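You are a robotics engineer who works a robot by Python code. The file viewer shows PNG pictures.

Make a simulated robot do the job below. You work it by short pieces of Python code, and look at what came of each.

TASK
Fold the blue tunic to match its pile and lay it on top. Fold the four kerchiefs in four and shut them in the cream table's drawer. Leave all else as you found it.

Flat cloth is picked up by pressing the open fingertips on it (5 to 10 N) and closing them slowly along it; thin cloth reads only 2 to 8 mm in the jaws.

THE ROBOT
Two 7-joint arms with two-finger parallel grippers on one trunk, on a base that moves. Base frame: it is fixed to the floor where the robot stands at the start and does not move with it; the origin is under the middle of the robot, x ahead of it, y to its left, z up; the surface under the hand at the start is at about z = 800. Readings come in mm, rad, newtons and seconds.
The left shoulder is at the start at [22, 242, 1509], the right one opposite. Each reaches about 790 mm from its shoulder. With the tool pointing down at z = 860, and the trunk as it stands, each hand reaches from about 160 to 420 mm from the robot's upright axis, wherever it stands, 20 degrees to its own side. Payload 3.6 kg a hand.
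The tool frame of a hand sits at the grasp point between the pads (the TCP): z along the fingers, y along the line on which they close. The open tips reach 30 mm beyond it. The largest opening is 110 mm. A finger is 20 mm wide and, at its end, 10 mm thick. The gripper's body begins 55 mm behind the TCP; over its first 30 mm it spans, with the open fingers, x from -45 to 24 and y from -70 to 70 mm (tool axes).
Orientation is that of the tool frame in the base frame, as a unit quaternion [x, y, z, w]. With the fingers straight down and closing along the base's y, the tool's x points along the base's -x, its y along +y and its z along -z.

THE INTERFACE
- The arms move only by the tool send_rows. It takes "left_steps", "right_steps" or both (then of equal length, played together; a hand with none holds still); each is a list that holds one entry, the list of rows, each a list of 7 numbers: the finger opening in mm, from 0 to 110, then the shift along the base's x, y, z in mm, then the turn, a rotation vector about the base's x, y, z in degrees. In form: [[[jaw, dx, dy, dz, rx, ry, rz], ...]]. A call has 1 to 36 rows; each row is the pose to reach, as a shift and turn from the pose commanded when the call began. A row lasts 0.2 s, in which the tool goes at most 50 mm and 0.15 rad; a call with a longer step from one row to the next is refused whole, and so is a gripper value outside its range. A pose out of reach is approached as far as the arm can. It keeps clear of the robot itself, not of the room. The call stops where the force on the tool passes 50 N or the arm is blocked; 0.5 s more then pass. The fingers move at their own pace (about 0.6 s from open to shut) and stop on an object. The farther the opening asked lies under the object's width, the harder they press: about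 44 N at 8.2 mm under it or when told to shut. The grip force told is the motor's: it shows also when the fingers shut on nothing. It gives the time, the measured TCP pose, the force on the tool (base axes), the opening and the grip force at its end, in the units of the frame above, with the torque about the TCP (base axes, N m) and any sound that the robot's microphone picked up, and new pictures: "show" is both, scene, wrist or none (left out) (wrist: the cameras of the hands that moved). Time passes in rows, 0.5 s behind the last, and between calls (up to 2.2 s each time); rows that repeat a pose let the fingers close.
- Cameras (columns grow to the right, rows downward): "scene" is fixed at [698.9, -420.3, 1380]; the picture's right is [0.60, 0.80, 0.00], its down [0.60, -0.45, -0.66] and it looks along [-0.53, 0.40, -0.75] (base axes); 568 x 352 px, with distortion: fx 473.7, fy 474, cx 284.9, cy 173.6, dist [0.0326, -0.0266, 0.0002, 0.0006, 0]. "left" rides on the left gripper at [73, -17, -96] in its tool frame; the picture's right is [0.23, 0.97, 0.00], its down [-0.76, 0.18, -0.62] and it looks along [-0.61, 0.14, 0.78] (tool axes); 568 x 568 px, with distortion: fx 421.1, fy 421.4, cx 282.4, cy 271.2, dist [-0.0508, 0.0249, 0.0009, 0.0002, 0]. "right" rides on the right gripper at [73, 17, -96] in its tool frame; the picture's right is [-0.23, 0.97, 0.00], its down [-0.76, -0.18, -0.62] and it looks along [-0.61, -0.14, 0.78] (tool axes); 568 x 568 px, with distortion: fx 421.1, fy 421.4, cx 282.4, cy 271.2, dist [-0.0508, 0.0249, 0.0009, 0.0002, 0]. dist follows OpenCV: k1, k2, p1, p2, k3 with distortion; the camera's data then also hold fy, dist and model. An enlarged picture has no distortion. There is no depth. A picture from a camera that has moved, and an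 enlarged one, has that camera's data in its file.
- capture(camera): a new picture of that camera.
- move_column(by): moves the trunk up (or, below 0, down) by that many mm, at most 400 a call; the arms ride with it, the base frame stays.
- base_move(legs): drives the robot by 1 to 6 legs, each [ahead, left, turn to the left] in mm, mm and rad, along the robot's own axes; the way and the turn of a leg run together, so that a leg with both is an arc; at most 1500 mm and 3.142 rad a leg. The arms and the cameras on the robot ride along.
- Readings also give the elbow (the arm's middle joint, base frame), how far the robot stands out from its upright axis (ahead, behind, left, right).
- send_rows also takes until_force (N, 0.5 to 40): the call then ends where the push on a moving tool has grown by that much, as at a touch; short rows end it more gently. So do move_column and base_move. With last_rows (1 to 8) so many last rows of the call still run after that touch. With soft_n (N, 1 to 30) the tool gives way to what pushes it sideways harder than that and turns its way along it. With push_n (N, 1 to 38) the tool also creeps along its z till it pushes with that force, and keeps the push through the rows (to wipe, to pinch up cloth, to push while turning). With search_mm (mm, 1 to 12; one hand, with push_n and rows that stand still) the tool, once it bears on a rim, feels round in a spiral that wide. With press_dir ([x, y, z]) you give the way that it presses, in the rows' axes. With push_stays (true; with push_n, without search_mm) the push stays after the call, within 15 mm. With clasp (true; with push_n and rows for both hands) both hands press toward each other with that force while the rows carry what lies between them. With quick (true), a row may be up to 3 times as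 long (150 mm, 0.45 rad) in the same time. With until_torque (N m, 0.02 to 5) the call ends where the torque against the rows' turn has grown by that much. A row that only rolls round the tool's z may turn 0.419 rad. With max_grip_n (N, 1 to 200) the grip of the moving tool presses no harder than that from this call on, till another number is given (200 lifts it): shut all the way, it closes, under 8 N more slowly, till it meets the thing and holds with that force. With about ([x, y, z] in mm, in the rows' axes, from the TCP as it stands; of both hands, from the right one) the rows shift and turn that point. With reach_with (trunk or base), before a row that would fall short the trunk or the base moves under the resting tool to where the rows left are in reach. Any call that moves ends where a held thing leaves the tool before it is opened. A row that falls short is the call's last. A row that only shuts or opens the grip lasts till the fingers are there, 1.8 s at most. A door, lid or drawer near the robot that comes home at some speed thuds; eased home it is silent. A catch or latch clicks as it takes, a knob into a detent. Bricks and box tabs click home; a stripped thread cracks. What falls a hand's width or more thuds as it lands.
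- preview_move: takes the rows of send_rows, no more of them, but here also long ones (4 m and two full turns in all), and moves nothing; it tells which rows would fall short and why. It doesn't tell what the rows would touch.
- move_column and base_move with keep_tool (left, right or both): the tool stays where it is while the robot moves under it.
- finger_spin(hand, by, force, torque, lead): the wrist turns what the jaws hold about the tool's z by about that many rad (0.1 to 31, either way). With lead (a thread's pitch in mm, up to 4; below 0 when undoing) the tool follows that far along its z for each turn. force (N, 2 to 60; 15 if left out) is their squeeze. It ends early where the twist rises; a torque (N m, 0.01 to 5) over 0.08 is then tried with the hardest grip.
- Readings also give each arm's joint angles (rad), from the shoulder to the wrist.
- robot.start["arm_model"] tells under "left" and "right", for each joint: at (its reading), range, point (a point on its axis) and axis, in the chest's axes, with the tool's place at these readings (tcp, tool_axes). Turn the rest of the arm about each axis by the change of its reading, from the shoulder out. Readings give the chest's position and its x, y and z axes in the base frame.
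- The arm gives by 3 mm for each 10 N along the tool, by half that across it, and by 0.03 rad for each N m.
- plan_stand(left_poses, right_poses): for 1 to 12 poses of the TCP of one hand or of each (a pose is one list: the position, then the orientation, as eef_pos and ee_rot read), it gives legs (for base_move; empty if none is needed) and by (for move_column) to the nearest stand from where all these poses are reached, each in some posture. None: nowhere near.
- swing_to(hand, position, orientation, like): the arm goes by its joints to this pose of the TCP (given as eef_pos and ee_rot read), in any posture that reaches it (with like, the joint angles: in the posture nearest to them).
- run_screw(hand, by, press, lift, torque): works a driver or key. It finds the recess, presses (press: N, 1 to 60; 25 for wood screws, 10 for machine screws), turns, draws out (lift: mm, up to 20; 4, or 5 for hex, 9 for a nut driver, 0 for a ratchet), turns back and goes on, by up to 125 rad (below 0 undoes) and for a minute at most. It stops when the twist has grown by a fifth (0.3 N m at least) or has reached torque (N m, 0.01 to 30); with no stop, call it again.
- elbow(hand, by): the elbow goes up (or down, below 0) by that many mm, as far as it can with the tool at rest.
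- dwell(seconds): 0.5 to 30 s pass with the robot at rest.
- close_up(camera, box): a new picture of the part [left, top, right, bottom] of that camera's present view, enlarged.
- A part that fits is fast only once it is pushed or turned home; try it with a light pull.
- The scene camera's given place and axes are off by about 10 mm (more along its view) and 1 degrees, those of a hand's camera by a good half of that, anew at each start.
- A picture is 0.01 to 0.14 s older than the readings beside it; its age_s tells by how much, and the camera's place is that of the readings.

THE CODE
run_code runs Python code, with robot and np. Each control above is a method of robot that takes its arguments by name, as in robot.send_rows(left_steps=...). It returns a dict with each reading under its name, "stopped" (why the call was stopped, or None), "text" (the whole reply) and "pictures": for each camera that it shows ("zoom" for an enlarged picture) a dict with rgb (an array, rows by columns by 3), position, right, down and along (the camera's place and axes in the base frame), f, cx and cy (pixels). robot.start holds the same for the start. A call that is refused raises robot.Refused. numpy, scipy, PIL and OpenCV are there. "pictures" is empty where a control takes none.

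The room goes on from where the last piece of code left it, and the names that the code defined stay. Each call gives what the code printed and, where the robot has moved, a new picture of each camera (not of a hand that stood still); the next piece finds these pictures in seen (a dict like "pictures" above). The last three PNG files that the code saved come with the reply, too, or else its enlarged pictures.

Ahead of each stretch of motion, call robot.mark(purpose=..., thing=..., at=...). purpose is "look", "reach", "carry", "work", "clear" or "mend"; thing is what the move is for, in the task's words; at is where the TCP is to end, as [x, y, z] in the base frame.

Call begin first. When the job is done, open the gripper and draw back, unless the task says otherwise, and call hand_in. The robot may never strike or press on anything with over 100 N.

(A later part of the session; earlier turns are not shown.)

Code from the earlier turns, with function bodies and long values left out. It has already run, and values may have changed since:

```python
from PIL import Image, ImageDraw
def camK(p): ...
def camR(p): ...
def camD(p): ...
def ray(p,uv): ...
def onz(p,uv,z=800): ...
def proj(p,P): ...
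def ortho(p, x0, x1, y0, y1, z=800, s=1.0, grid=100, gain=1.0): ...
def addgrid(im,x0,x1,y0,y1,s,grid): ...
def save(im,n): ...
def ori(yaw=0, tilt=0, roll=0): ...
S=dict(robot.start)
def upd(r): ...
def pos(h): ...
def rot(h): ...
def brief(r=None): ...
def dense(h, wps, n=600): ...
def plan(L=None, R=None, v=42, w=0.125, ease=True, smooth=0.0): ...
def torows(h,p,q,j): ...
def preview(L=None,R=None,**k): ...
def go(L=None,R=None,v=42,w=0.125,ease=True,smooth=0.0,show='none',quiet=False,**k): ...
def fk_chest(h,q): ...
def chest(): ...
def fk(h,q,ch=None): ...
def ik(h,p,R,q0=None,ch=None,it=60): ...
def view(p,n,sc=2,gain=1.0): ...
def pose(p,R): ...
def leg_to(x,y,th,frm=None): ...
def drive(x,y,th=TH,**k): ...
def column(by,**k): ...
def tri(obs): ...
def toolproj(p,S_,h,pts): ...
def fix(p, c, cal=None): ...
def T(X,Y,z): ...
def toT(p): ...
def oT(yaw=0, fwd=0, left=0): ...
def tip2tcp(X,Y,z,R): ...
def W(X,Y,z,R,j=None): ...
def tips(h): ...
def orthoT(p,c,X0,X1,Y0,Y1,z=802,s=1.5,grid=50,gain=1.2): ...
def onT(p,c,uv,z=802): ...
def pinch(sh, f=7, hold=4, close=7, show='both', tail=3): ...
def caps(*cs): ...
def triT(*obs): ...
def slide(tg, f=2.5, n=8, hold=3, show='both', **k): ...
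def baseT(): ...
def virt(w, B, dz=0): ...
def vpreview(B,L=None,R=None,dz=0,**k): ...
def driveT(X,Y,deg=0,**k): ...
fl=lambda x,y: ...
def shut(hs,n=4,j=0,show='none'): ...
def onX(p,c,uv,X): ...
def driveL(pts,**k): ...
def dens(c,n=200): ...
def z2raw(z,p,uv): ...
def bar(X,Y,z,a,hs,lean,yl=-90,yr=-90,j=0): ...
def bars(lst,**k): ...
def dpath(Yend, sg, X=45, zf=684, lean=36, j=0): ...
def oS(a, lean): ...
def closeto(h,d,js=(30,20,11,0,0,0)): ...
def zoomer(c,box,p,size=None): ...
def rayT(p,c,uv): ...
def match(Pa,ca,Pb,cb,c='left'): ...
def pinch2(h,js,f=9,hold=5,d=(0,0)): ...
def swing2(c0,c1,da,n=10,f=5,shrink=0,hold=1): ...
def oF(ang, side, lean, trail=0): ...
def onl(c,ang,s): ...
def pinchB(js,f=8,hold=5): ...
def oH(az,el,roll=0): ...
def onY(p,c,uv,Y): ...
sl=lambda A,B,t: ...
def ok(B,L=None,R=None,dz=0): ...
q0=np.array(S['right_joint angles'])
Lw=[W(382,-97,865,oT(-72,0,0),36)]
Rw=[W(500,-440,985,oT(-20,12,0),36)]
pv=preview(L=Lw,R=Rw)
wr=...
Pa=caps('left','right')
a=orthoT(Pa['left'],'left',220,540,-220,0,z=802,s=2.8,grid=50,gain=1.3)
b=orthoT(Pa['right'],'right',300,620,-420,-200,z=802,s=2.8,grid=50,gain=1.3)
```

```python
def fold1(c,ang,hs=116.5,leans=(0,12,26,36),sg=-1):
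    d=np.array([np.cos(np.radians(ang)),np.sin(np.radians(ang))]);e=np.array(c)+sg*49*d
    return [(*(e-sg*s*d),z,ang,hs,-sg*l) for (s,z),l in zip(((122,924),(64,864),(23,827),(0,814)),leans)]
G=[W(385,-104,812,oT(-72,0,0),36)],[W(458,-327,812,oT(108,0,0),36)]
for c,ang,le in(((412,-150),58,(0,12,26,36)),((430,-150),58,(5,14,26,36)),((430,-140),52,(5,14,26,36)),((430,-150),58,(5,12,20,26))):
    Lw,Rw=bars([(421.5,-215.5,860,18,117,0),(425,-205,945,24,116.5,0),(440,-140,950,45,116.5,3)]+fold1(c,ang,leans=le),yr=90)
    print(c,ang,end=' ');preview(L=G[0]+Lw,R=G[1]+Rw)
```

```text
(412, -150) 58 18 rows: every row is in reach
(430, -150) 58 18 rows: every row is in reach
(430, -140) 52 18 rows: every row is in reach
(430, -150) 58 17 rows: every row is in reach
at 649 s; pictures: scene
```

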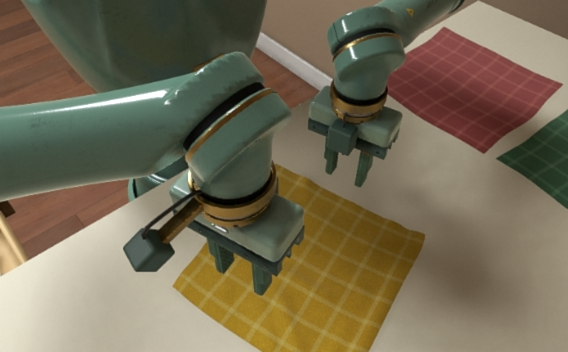

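```python
robot.mark(purpose='reach',thing='yellow kerchief',at=[float(x) for x in G[1][0][0]])
r=go(L=[W(384,-102,840,oT(-72,0,0),36),W(385,-104,809,oT(-72,0,0),36)],R=[W(458,-328,850,oT(108,0,0),36),W(458,-327,809,oT(108,0,0),36)],v=36,quiet=True)
print(tips('left'),tips('right'))
r=pinchB([30,24,18,12,6,0,0,0],f=7,hold=4)
Pa=caps()
im=np.hstack([Pa['left']['rgb'],Pa['right']['rgb']]);Image.fromarray(np.clip(im*1.3,0,255).astype(np.uint8)).save('ab.png')
```

```text
[ 385.5 -104.2  809.2] [ 457.9 -326.6  809.4]
left 2.0 44.0 [0.2, 0.6, 5.9] [ 385.1 -104.7  802.2] None
right 2.0 40.5 [-1.6, -0.8, 7.9] [ 458.6 -326.5  803.4] None
at 655 s; pictures: scene, right, left, ab.png
```

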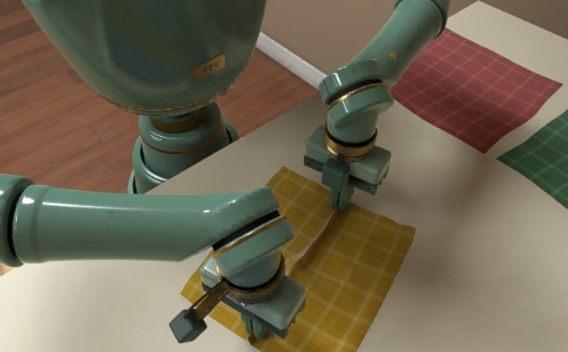

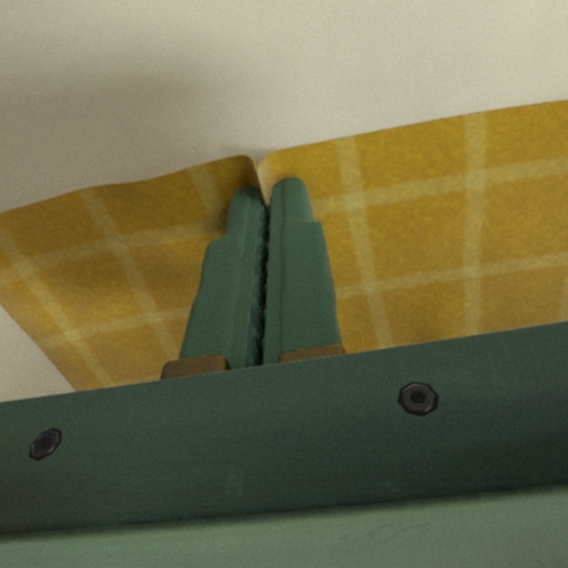

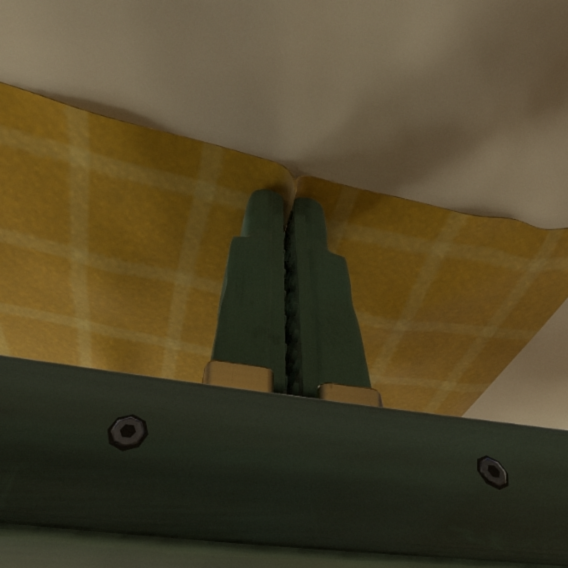

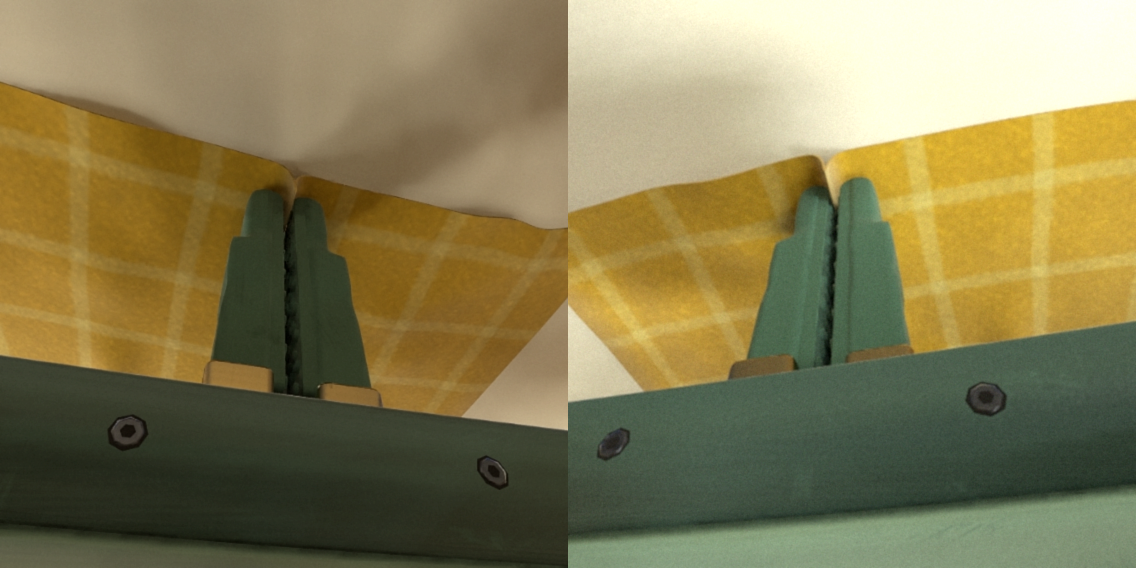

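```python
c=(415,-150);ang=58
F=fold1(c,ang)
Lw,Rw=bars([(421.8,-215.6,870,18.3,116.7,0),(421.8,-215.6,935,18.3,116.7,0),(430,-180,945,32,116.7,0),(F[0][0],F[0][1],936,58,116.7,0)],yr=90)
pv=preview(L=Lw,R=Rw)
robot.mark(purpose='work',thing='yellow kerchief',at=[float(x) for x in bar(*F[-1],yr=90)[1][0]])
if 'every row' in pv['text']:
    r=go(L=Lw,R=Rw,v=30,w=0.09,smooth=0.7)
    Pa=caps();view(Pa['scene'],'s.png',2,1.1)
```

```text
10 rows: every row is in reach
t 658.1 stopped: None
  left [355.4, -4.8, 963.4] zxy [-29.   -0.1  -0. ] open 2.0 F [0.3, -0.2, -0.2] q [1.463, 0.614, -1.501, 2.068, 2.011, -1.955, 1.518]
  right [559.5, -117.3, 962.5] zxy [151.2   0.1   0.1] open 2.0 F [-0.2, -0.6, 0.2] q [1.45, -0.07, -1.222, 0.768, 1.803, -2.009, -1.133]
  base [-30.5, -147.5, 0.066] chest [14.2, -141.1, 1213.4] col [-327.0, 436.0]
  | left joints allow a turn about the tool's z of: [4.887, -1.571]
  | right joints allow a turn about the tool's z of: [4.189, -1.745]
at 658 s; pictures: scene, right, left, s.png
```

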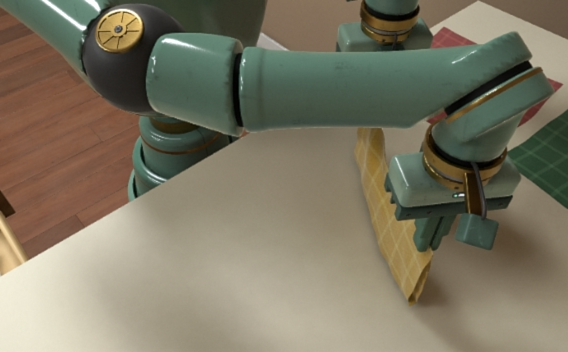

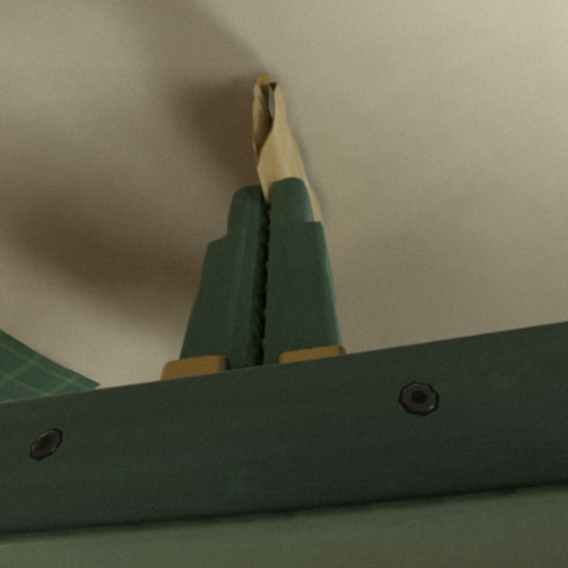

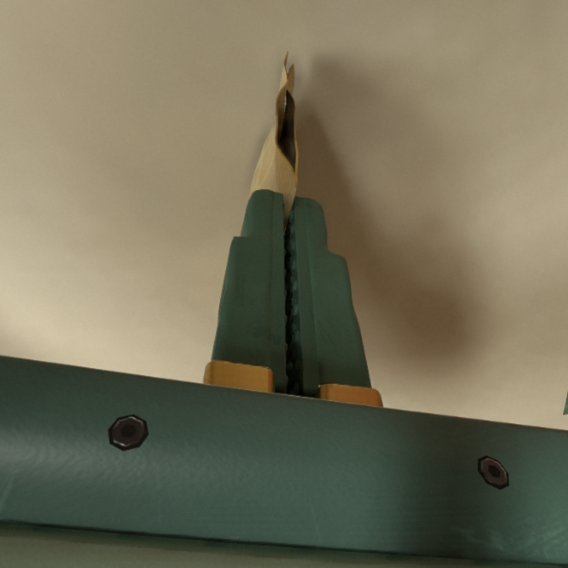

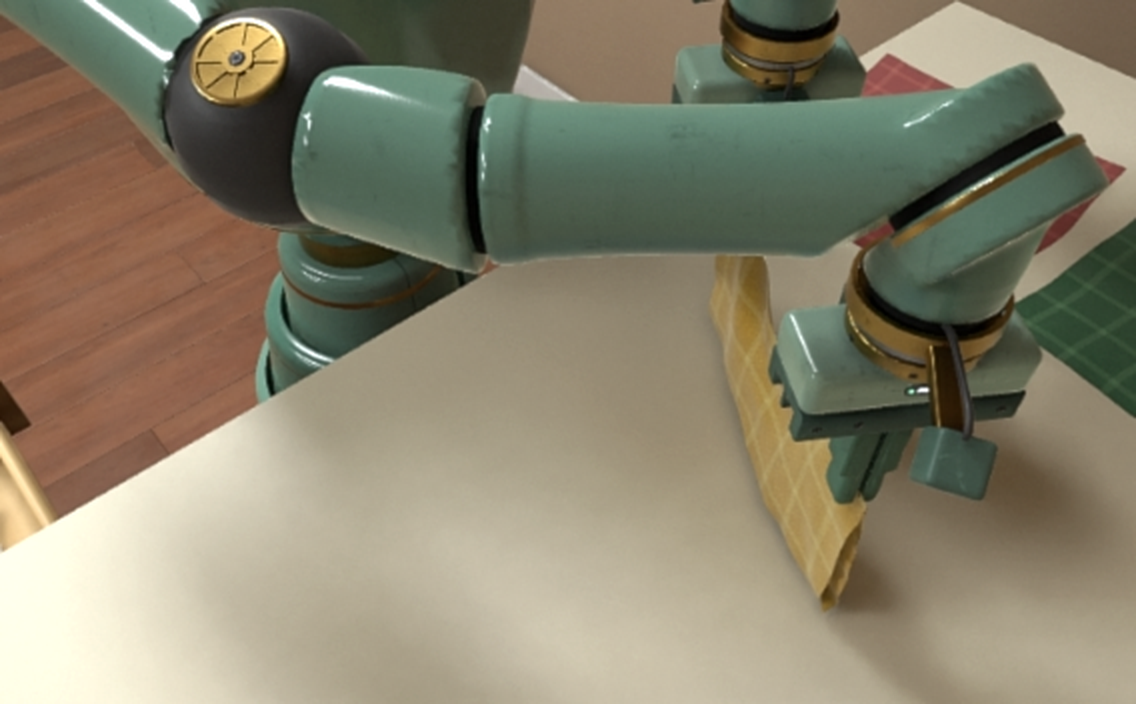

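```python
d=np.array([np.cos(np.radians(ang)),np.sin(np.radians(ang))])
F2=[(F[0][0]-10*d[0],F[0][1]-10*d[1],918,58,116.7,3)]+[(*f[:4],116.7,f[5]) for f in F[1:]]
Lw,Rw=bars(F2,yr=90)
r=go(L=Lw,R=Rw,v=22,w=0.09,smooth=0.7,quiet=True)
Pa=caps();view(Pa['scene'],'s0.png',2,1.1)
e=np.array(F[-1][:2])
robot.mark(purpose='clear',thing='yellow kerchief',at=[float(x) for x in T(*(e-30*d),890)])
Lw,Rw=bars([(*(e-2*d),814,58,116.7,36),(*(e-24*d),813,58,116.7,38),(*(e-34*d),826,58,116.7,36)],yr=90,j=12)
r=go(L=Lw,R=Rw,v=11,ease=False)
Pb=caps();view(Pb['scene'],'s.png',2,1.1)
```

```text
t 663.4 stopped: None
  left [271.9, -158.5, 849.8] zxy [-28.8  36.4   0.3] open 11.9 F [0.5, -0.2, 0.1] q [1.429, -0.328, -2.077, 1.597, 2.061, -2.271, 2.311]
  right [477.2, -269.6, 849.9] zxy [151.2 -36.2  -0. ] open 11.9 F [-0.4, -0.1, -0.2] q [0.761, 0.763, -0.974, 1.754, 1.388, -1.098, -1.541]
  base [-30.5, -147.5, 0.066] chest [13.6, -141.4, 1213.8] col [-327.0, 436.0]
  | left joints allow a turn about the tool's z of: [5.585, -0.698]
  | right joints allow a turn about the tool's z of: [4.712, -1.396]
at 663 s; pictures: scene, right, left, s0.png, s.png
```

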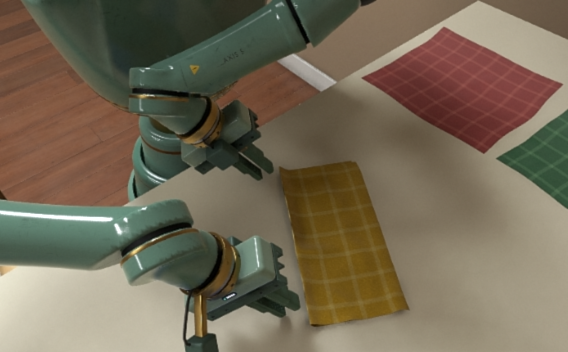

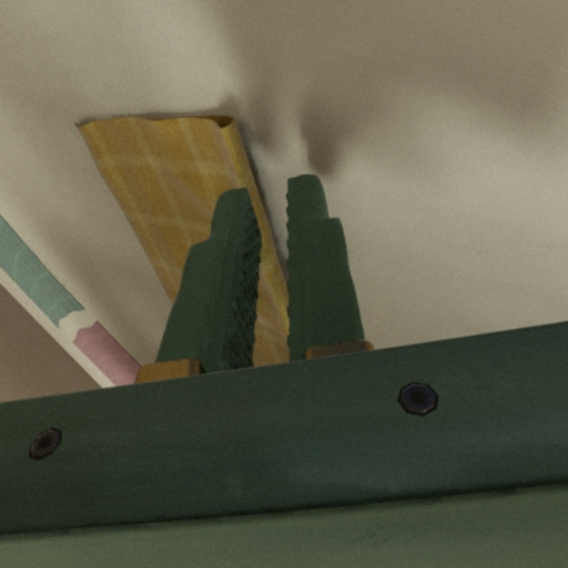

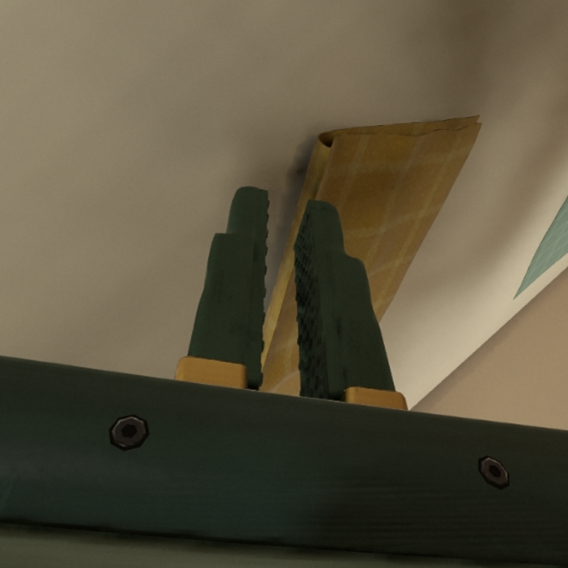

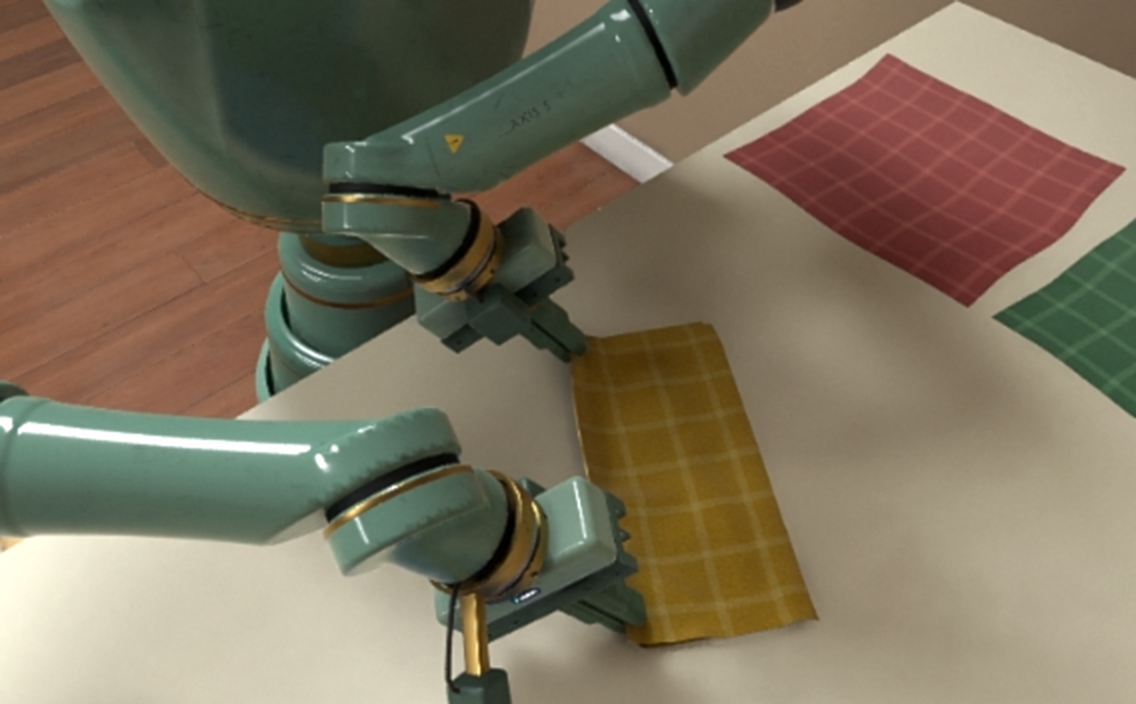

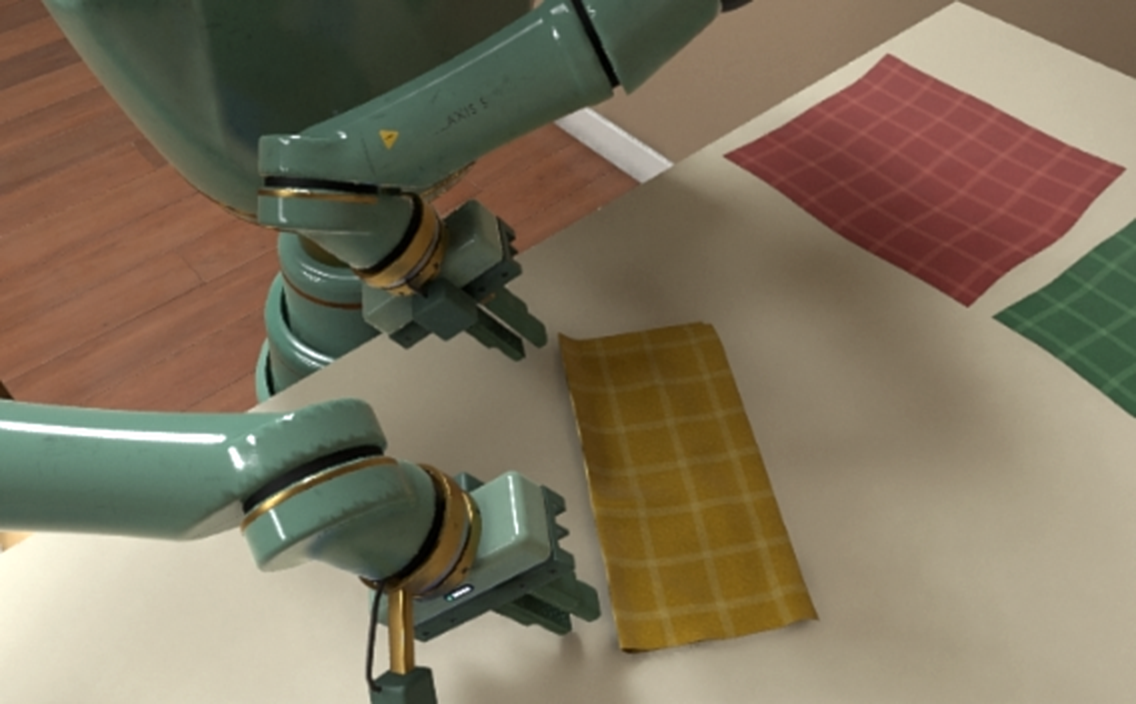

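```python
Pa=caps('scene');S_=Pa['scene']
Image.fromarray(orthoT(S_,'scene',240,600,-320,20,z=804,s=2.8,grid=50,gain=1.3)).save('o.png')
K=onT(S_,'scene',np.array([[280,168.5],[356,161.5],[408.7,309.3],[311,325.5]]),804);print(K,K.mean(0))
```

```text
[[ 264.9 -124.1  804. ]
 [ 337.4  -16.8  804. ]
 [ 567.1 -158.6  804. ]
 [ 499.5 -270.8  804. ]] [ 417.23 -142.57  804.  ]
at 663 s; pictures: o.png
```

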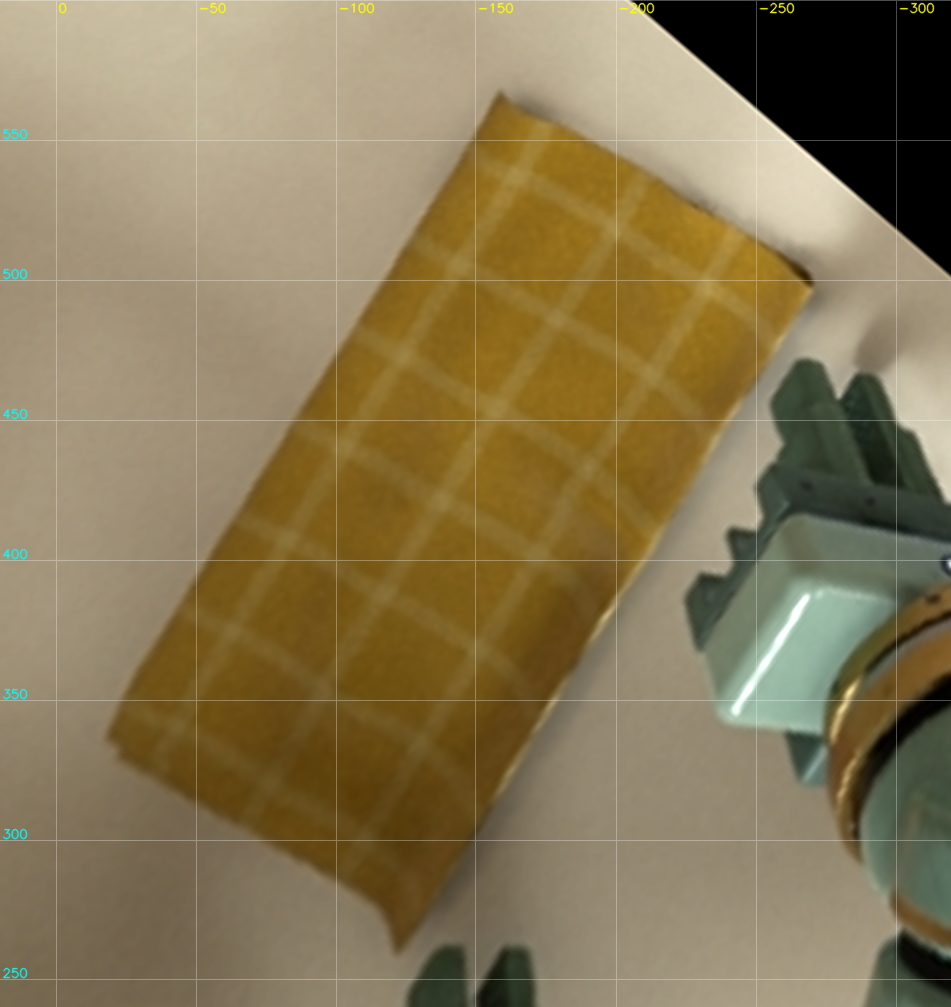

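```python
c=(417,-144);ang=58.4
Lw=[W(330,-130,875,oT(-65,18,5),30),W(410,-90,880,oT(-105,0,-8),48),W(*onl(c,ang,50),850,oF(ang,1,16),52)]
Rw=[W(455,-275,865,oT(120,18,22),30),W(410,-225,875,oT(80,12,20),48),W(*onl(c,ang,-52),850,oF(ang,-1,22),52)]
pv=preview(L=Lw,R=Rw)
robot.mark(purpose='reach',thing='yellow kerchief',at=[float(x) for x in W(*onl(c,ang,-44),805,oF(ang,-1,22))[0]])
if 'every row' in pv['text']:
    r=go(L=Lw,R=Rw,smooth=1.0)
    Pa=caps()
    a=orthoT(Pa['left'],'left',260,580,-290,0,z=804,s=2.2,grid=50,gain=1.4)
    b=orthoT(Pa['right'],'right',260,580,-290,0,z=804,s=2.2,grid=50,gain=1.4)
    Image.fromarray(np.hstack([a,b])).save('o.png')
```

```text
16 rows: every row is in reach
t 667.1 stopped: None
  left [452.0, -67.7, 878.1] zxy [-118.1   -0.1  -16.3] open 53.1 F [0.5, -0.3, 0.4] q [1.173, 0.33, -1.262, 1.391, 1.881, -1.782, -0.6]
  right [395.1, -174.0, 877.3] zxy [ 61.9  -0.2 -21.8] open 51.9 F [-0.2, -0.8, 0.7] q [0.846, 0.517, -1.107, 1.974, 1.342, -1.709, 0.7]
  base [-30.5, -147.5, 0.066] chest [13.7, -141.1, 1214.5] col [-327.0, 436.0]
  | left joints allow a turn about the tool's z of: [2.443, -4.189]
  | right joints allow a turn about the tool's z of: [2.618, -3.84]
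at 667 s; pictures: scene, right, left, o.png
```

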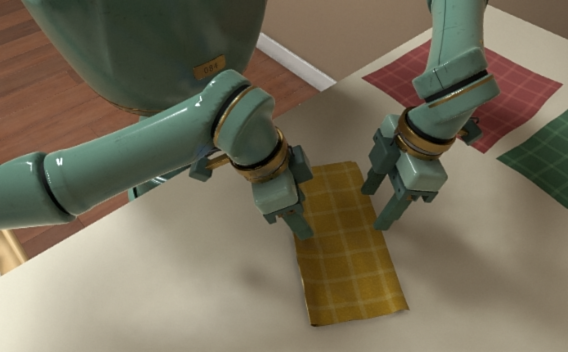

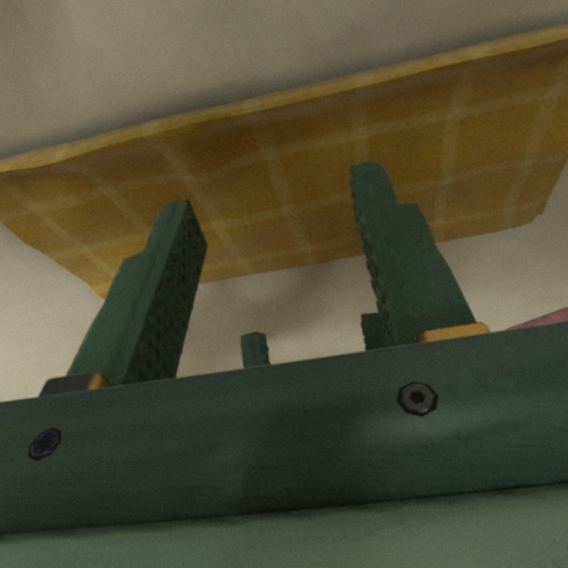

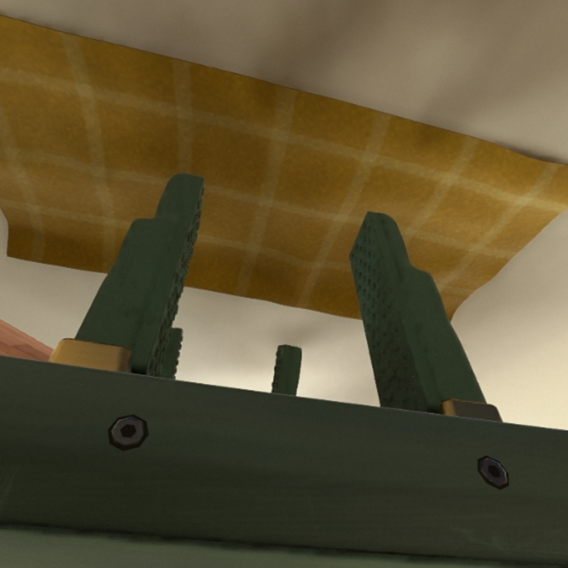

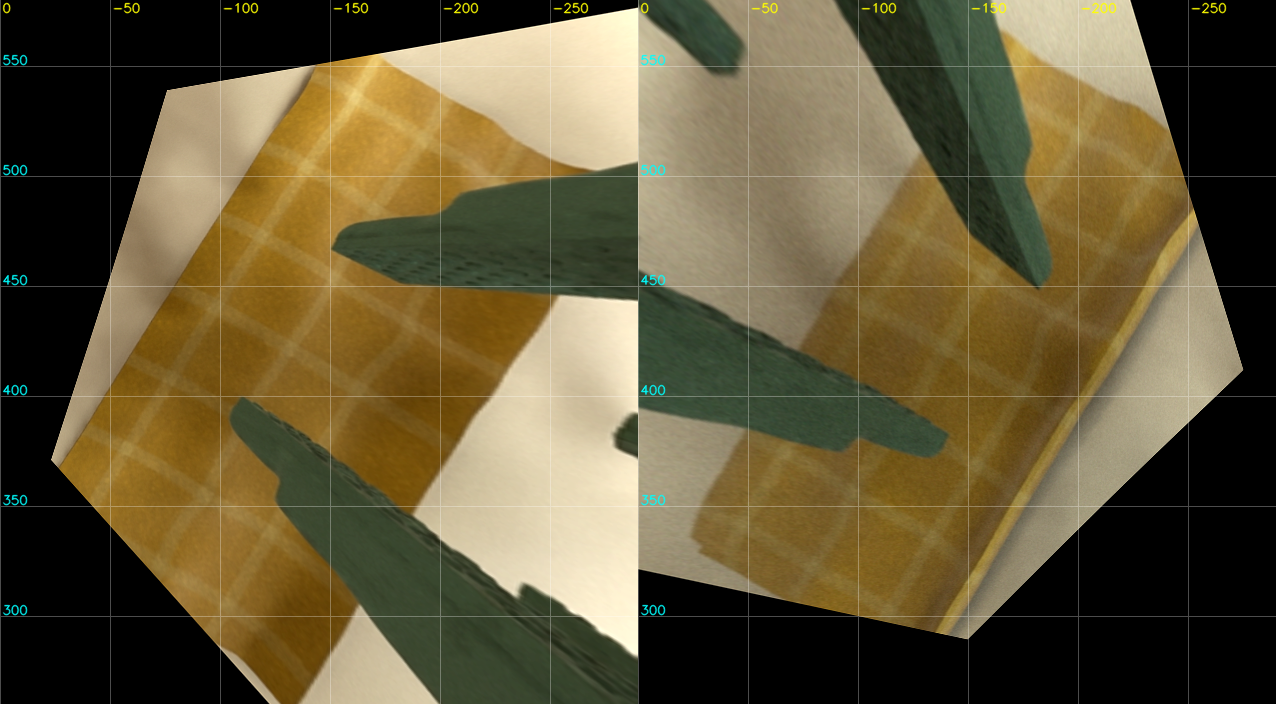

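```python
c=onl(c,ang,3)
Lw=[W(*onl(c,ang,45),813,oF(ang,1,16),52)];Rw=[W(*onl(c,ang,-44),815,oF(ang,-1,22),52)]
r=go(L=Lw,R=Rw,v=24,quiet=True)
r=pinchB([45,38,31,24,17,10,0,0,0])
Pa=caps()
zl,flz=zoomer('left',[190,100,390,300],Pa['left'],(700,700));zr,fr=zoomer('right',[170,90,370,290],Pa['right'],(700,700))
Image.fromarray(np.hstack([np.array(Image.fromarray(np.clip(z['rgb']*1.7,0,255).astype(np.uint8)).resize((700,700),Image.LANCZOS)) for z in(zl,zr)])).save('ab.png')
```

```text
left 6.4 23.3 [-0.1, -2.1, 7.8] [ 442.1 -103.4  805.2] None
right 8.7 43.3 [0.6, 0.7, 7.4] [ 395.6 -179.   806.9] None
at 676 s; pictures: scene, right, left, ab.png
```

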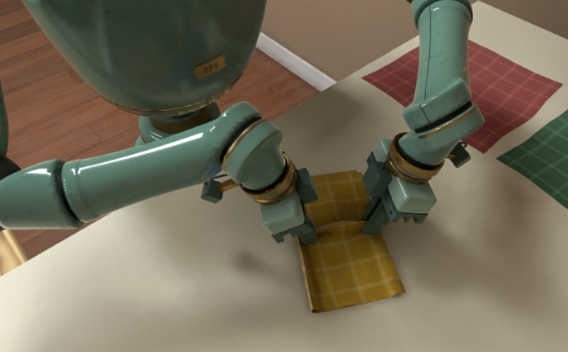

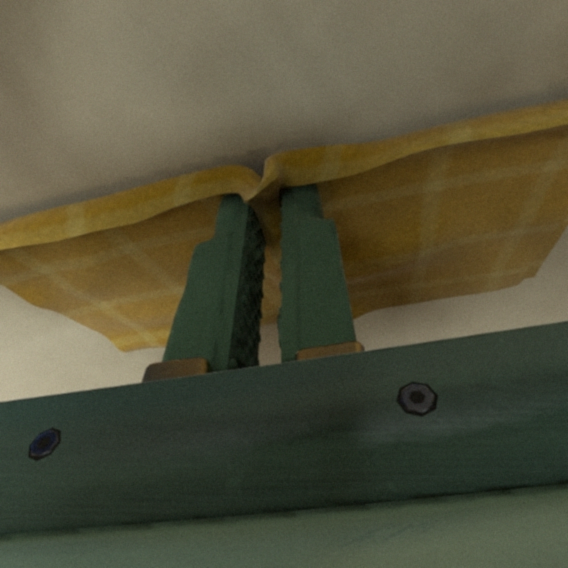

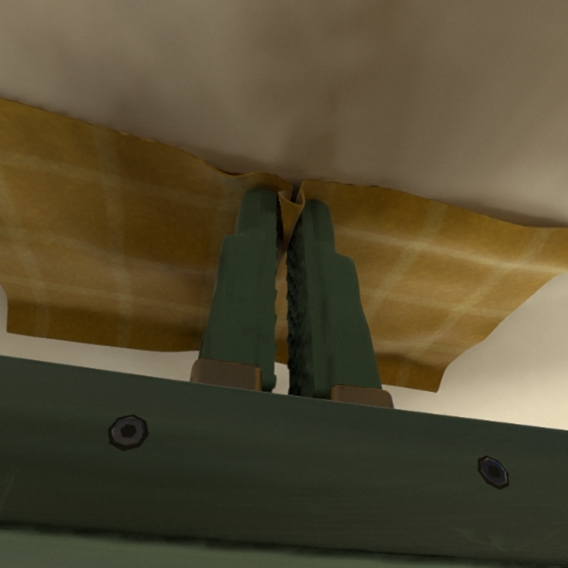

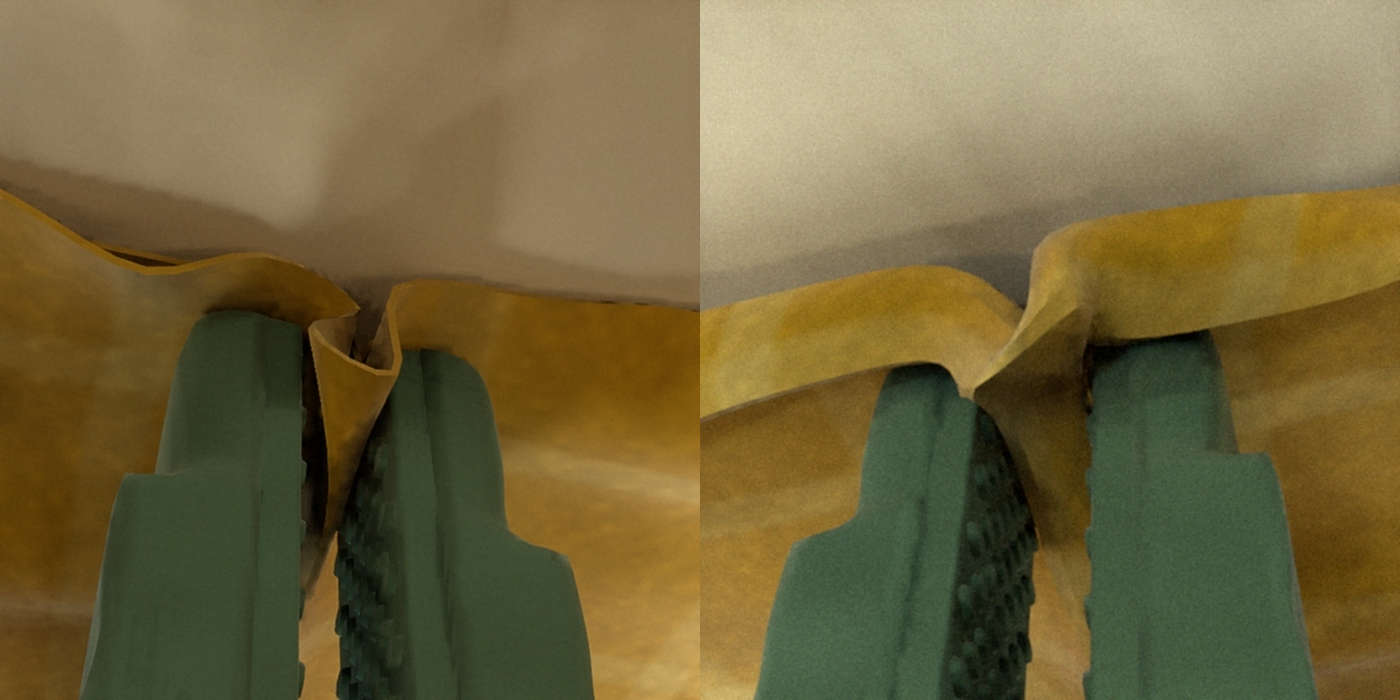

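```python
robot.mark(purpose='work',thing='yellow kerchief',at=[float(x) for x in W(*onl(c,ang,-44),841,oF(ang,-1,22))[0]])
tl,tr=tips('left'),tips('right')
r=go(L=[W(tl[0],tl[1],840,oF(ang,1,16),0)],R=[W(tr[0],tr[1],841,oF(ang,-1,22),0)],v=14,quiet=True)
print(S['left_opening'],S['left_grasp_force'],S['right_opening'],S['right_grasp_force'])
Pa=caps()
zl,flz=zoomer('left',[160,40,420,300],Pa['left'],(700,700));zr,fr=zoomer('right',[140,30,400,290],Pa['right'],(700,700))
Image.fromarray(np.hstack([np.array(Image.fromarray(np.clip(z['rgb']*1.7,0,255).astype(np.uint8)).resize((700,700),Image.LANCZOS)) for z in(zl,zr)])).save('ab.png')
zs,fs=zoomer('scene',[260,150,440,330],Pa['scene'],(900,900))
Image.fromarray(np.clip(zs['rgb']*1.6,0,255).astype(np.uint8)).resize((900,900),Image.LANCZOS).save('zs.png')
```

```text
2.9 44.3 8.7 42.6
at 677 s; pictures: scene, right, left, ab.png, zs.png
```

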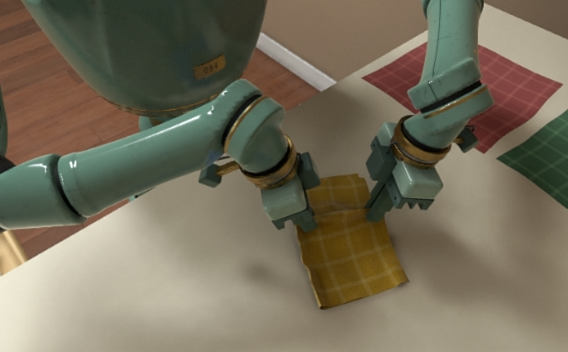

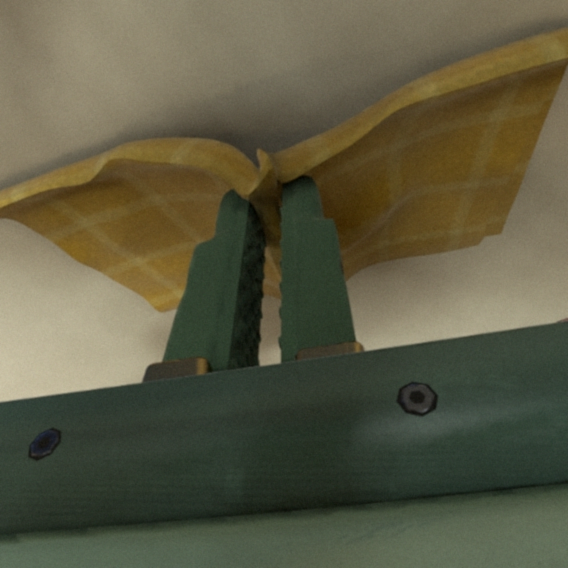

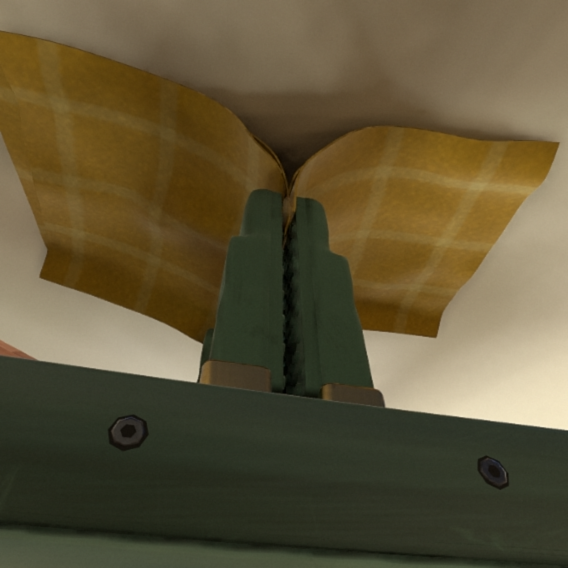

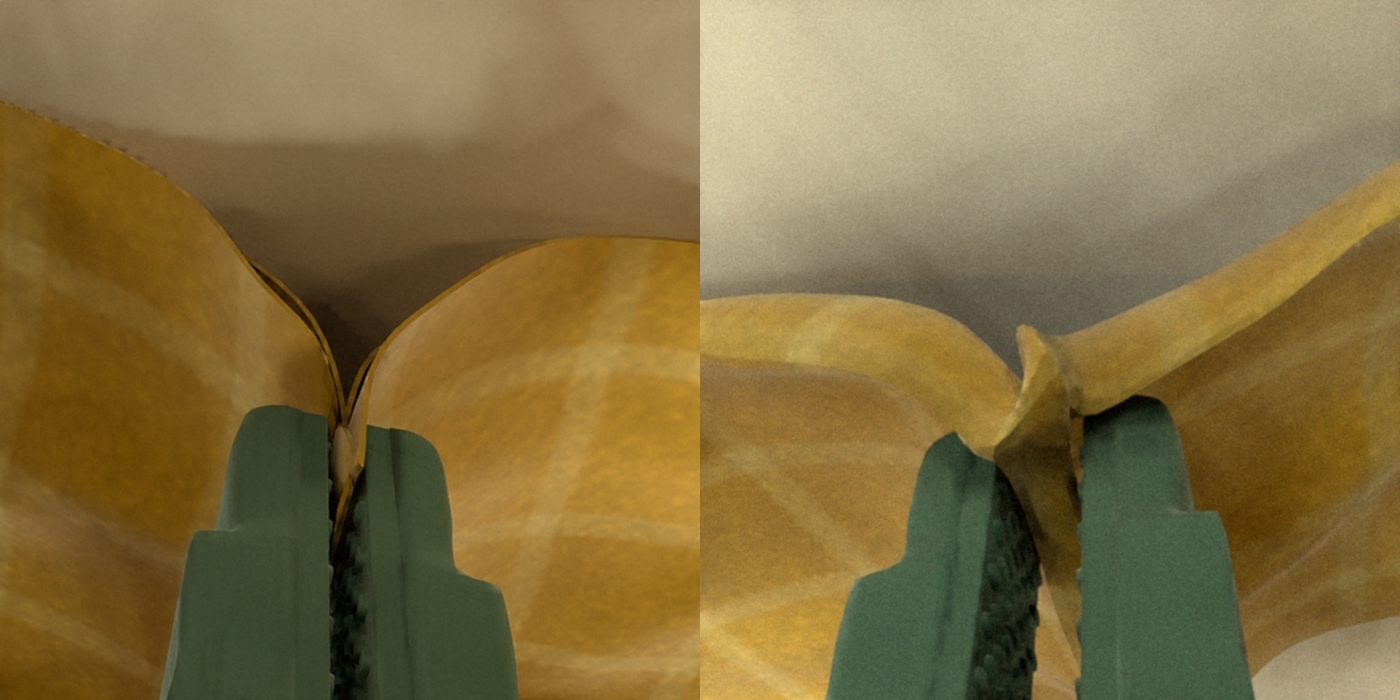

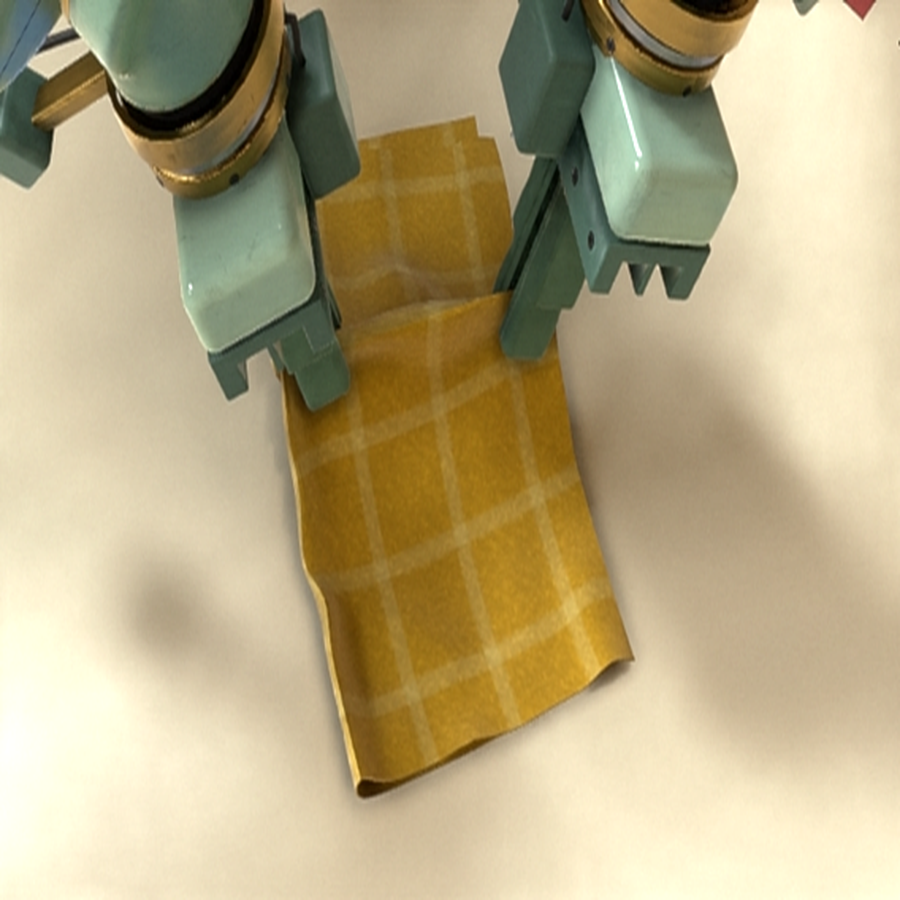

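```python
r=go(L=[W(tl[0],tl[1],890,oF(ang,1,16),0)],R=[W(tr[0],tr[1],891,oF(ang,-1,22),0)],v=18,quiet=True)
Pa=caps()
zs,fs=zoomer('scene',[260,150,440,330],Pa['scene'],(700,700))
im=np.hstack([Pa['left']['rgb'],Pa['right']['rgb']]);Image.fromarray(np.clip(im*1.5,0,255).astype(np.uint8)).save('ab.png')
Image.fromarray(np.clip(zs['rgb']*1.6,0,255).astype(np.uint8)).resize((700,700),Image.LANCZOS).save('zs.png')
Lw=[W(tl[0],tl[1],890,oF(ang,1,21),0),W(tl[0],tl[1],890,oF(ang,1,30),0)]
Rw=[W(*onl(c,ang,-42),884,oF(ang,-1,21),30),W(*onl(c,ang,-2),850,oF(ang,-1,13),42)]
pv=preview(L=Lw,R=Rw)
```

```text
2 rows: every row is in reach
at 678 s; pictures: scene, right, left, ab.png, zs.png
```

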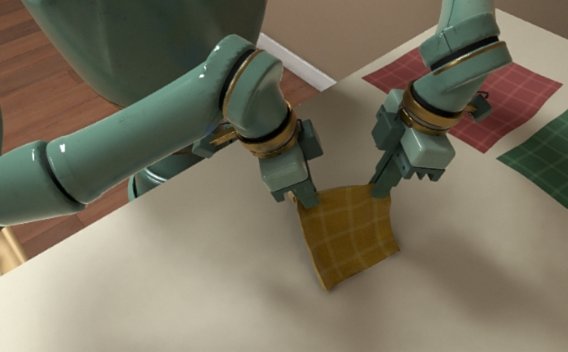

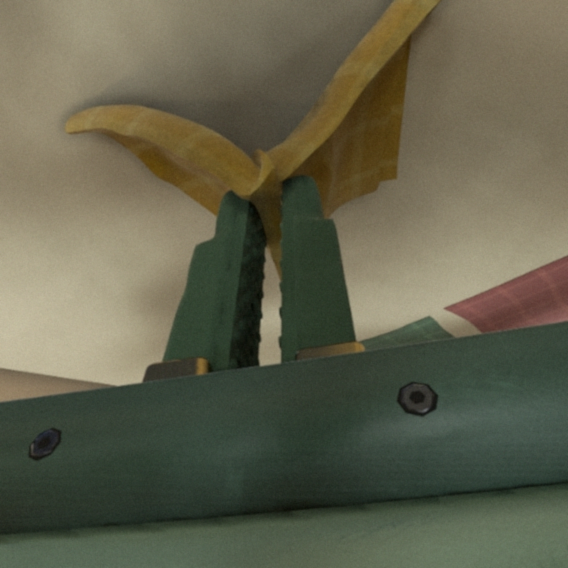

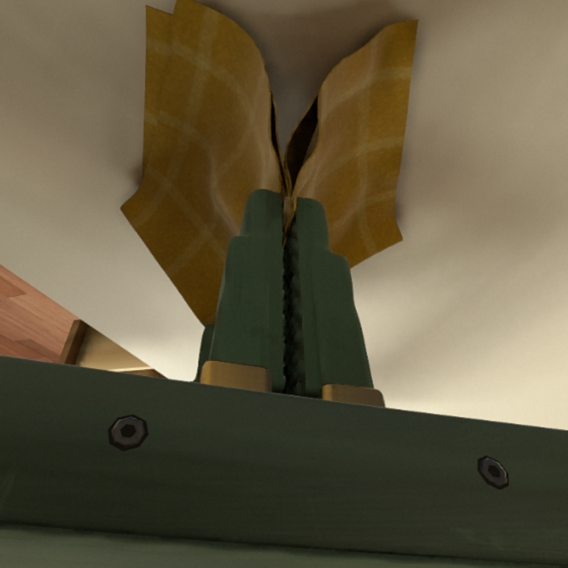

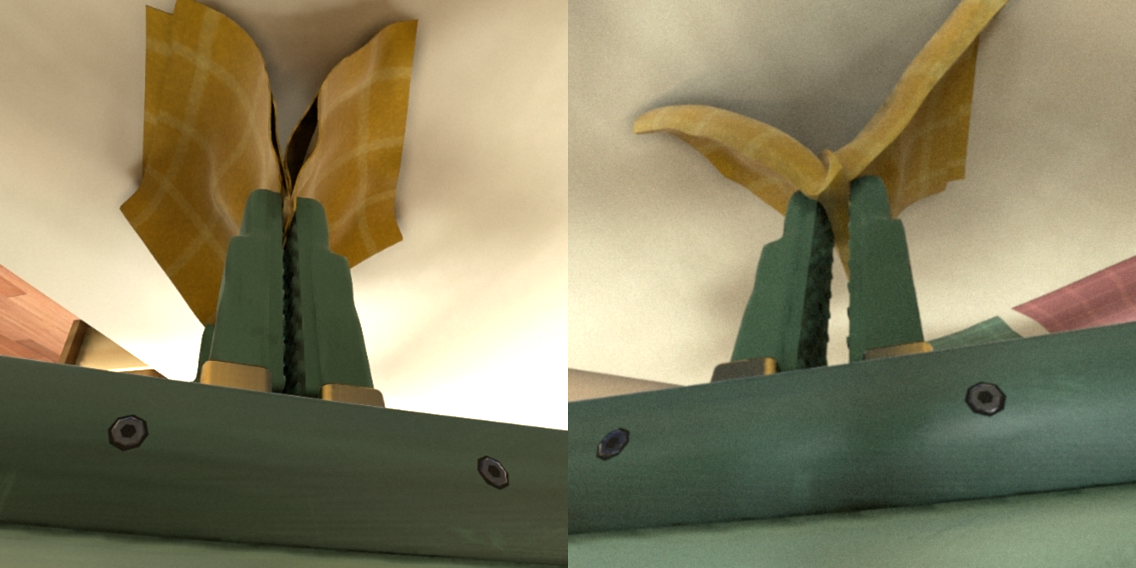

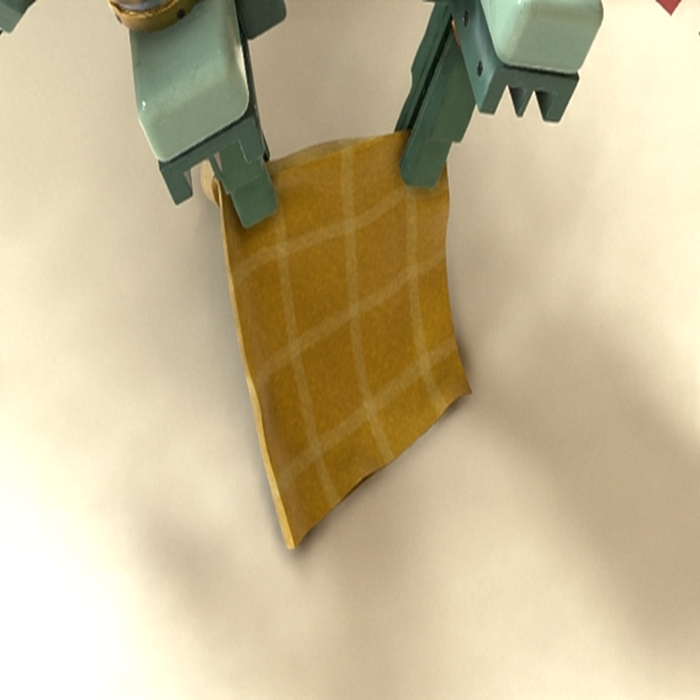

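```python
Lw=[W(tl[0],tl[1],890,oF(ang,1,22),0),W(tl[0],tl[1],890,oF(ang,1,30),0)]
Rw=[W(*onl(c,ang,-34),886,oF(ang,-1,19),44),W(*onl(c,ang,-4),858,oF(ang,-1,13),62)]
r=go(L=Lw,R=Rw,v=16,w=0.08,ease=False,quiet=True)
Pa=caps()
zs,fs=zoomer('scene',[260,150,440,330],Pa['scene'],(700,700))
im=np.hstack([Pa['left']['rgb'],Pa['right']['rgb']]);Image.fromarray(np.clip(im*1.5,0,255).astype(np.uint8)).save('ab.png')
Image.fromarray(np.clip(zs['rgb']*1.6,0,255).astype(np.uint8)).resize((700,700),Image.LANCZOS).save('zs.png');print(r['stopped'],S['right_wrist_force'],S['left_wrist_force'])
```

```text
None [-0.3, -0.9, 0.6] [0.5, -0.4, 0.1]
at 680 s; pictures: scene, right, left, ab.png, zs.png
```

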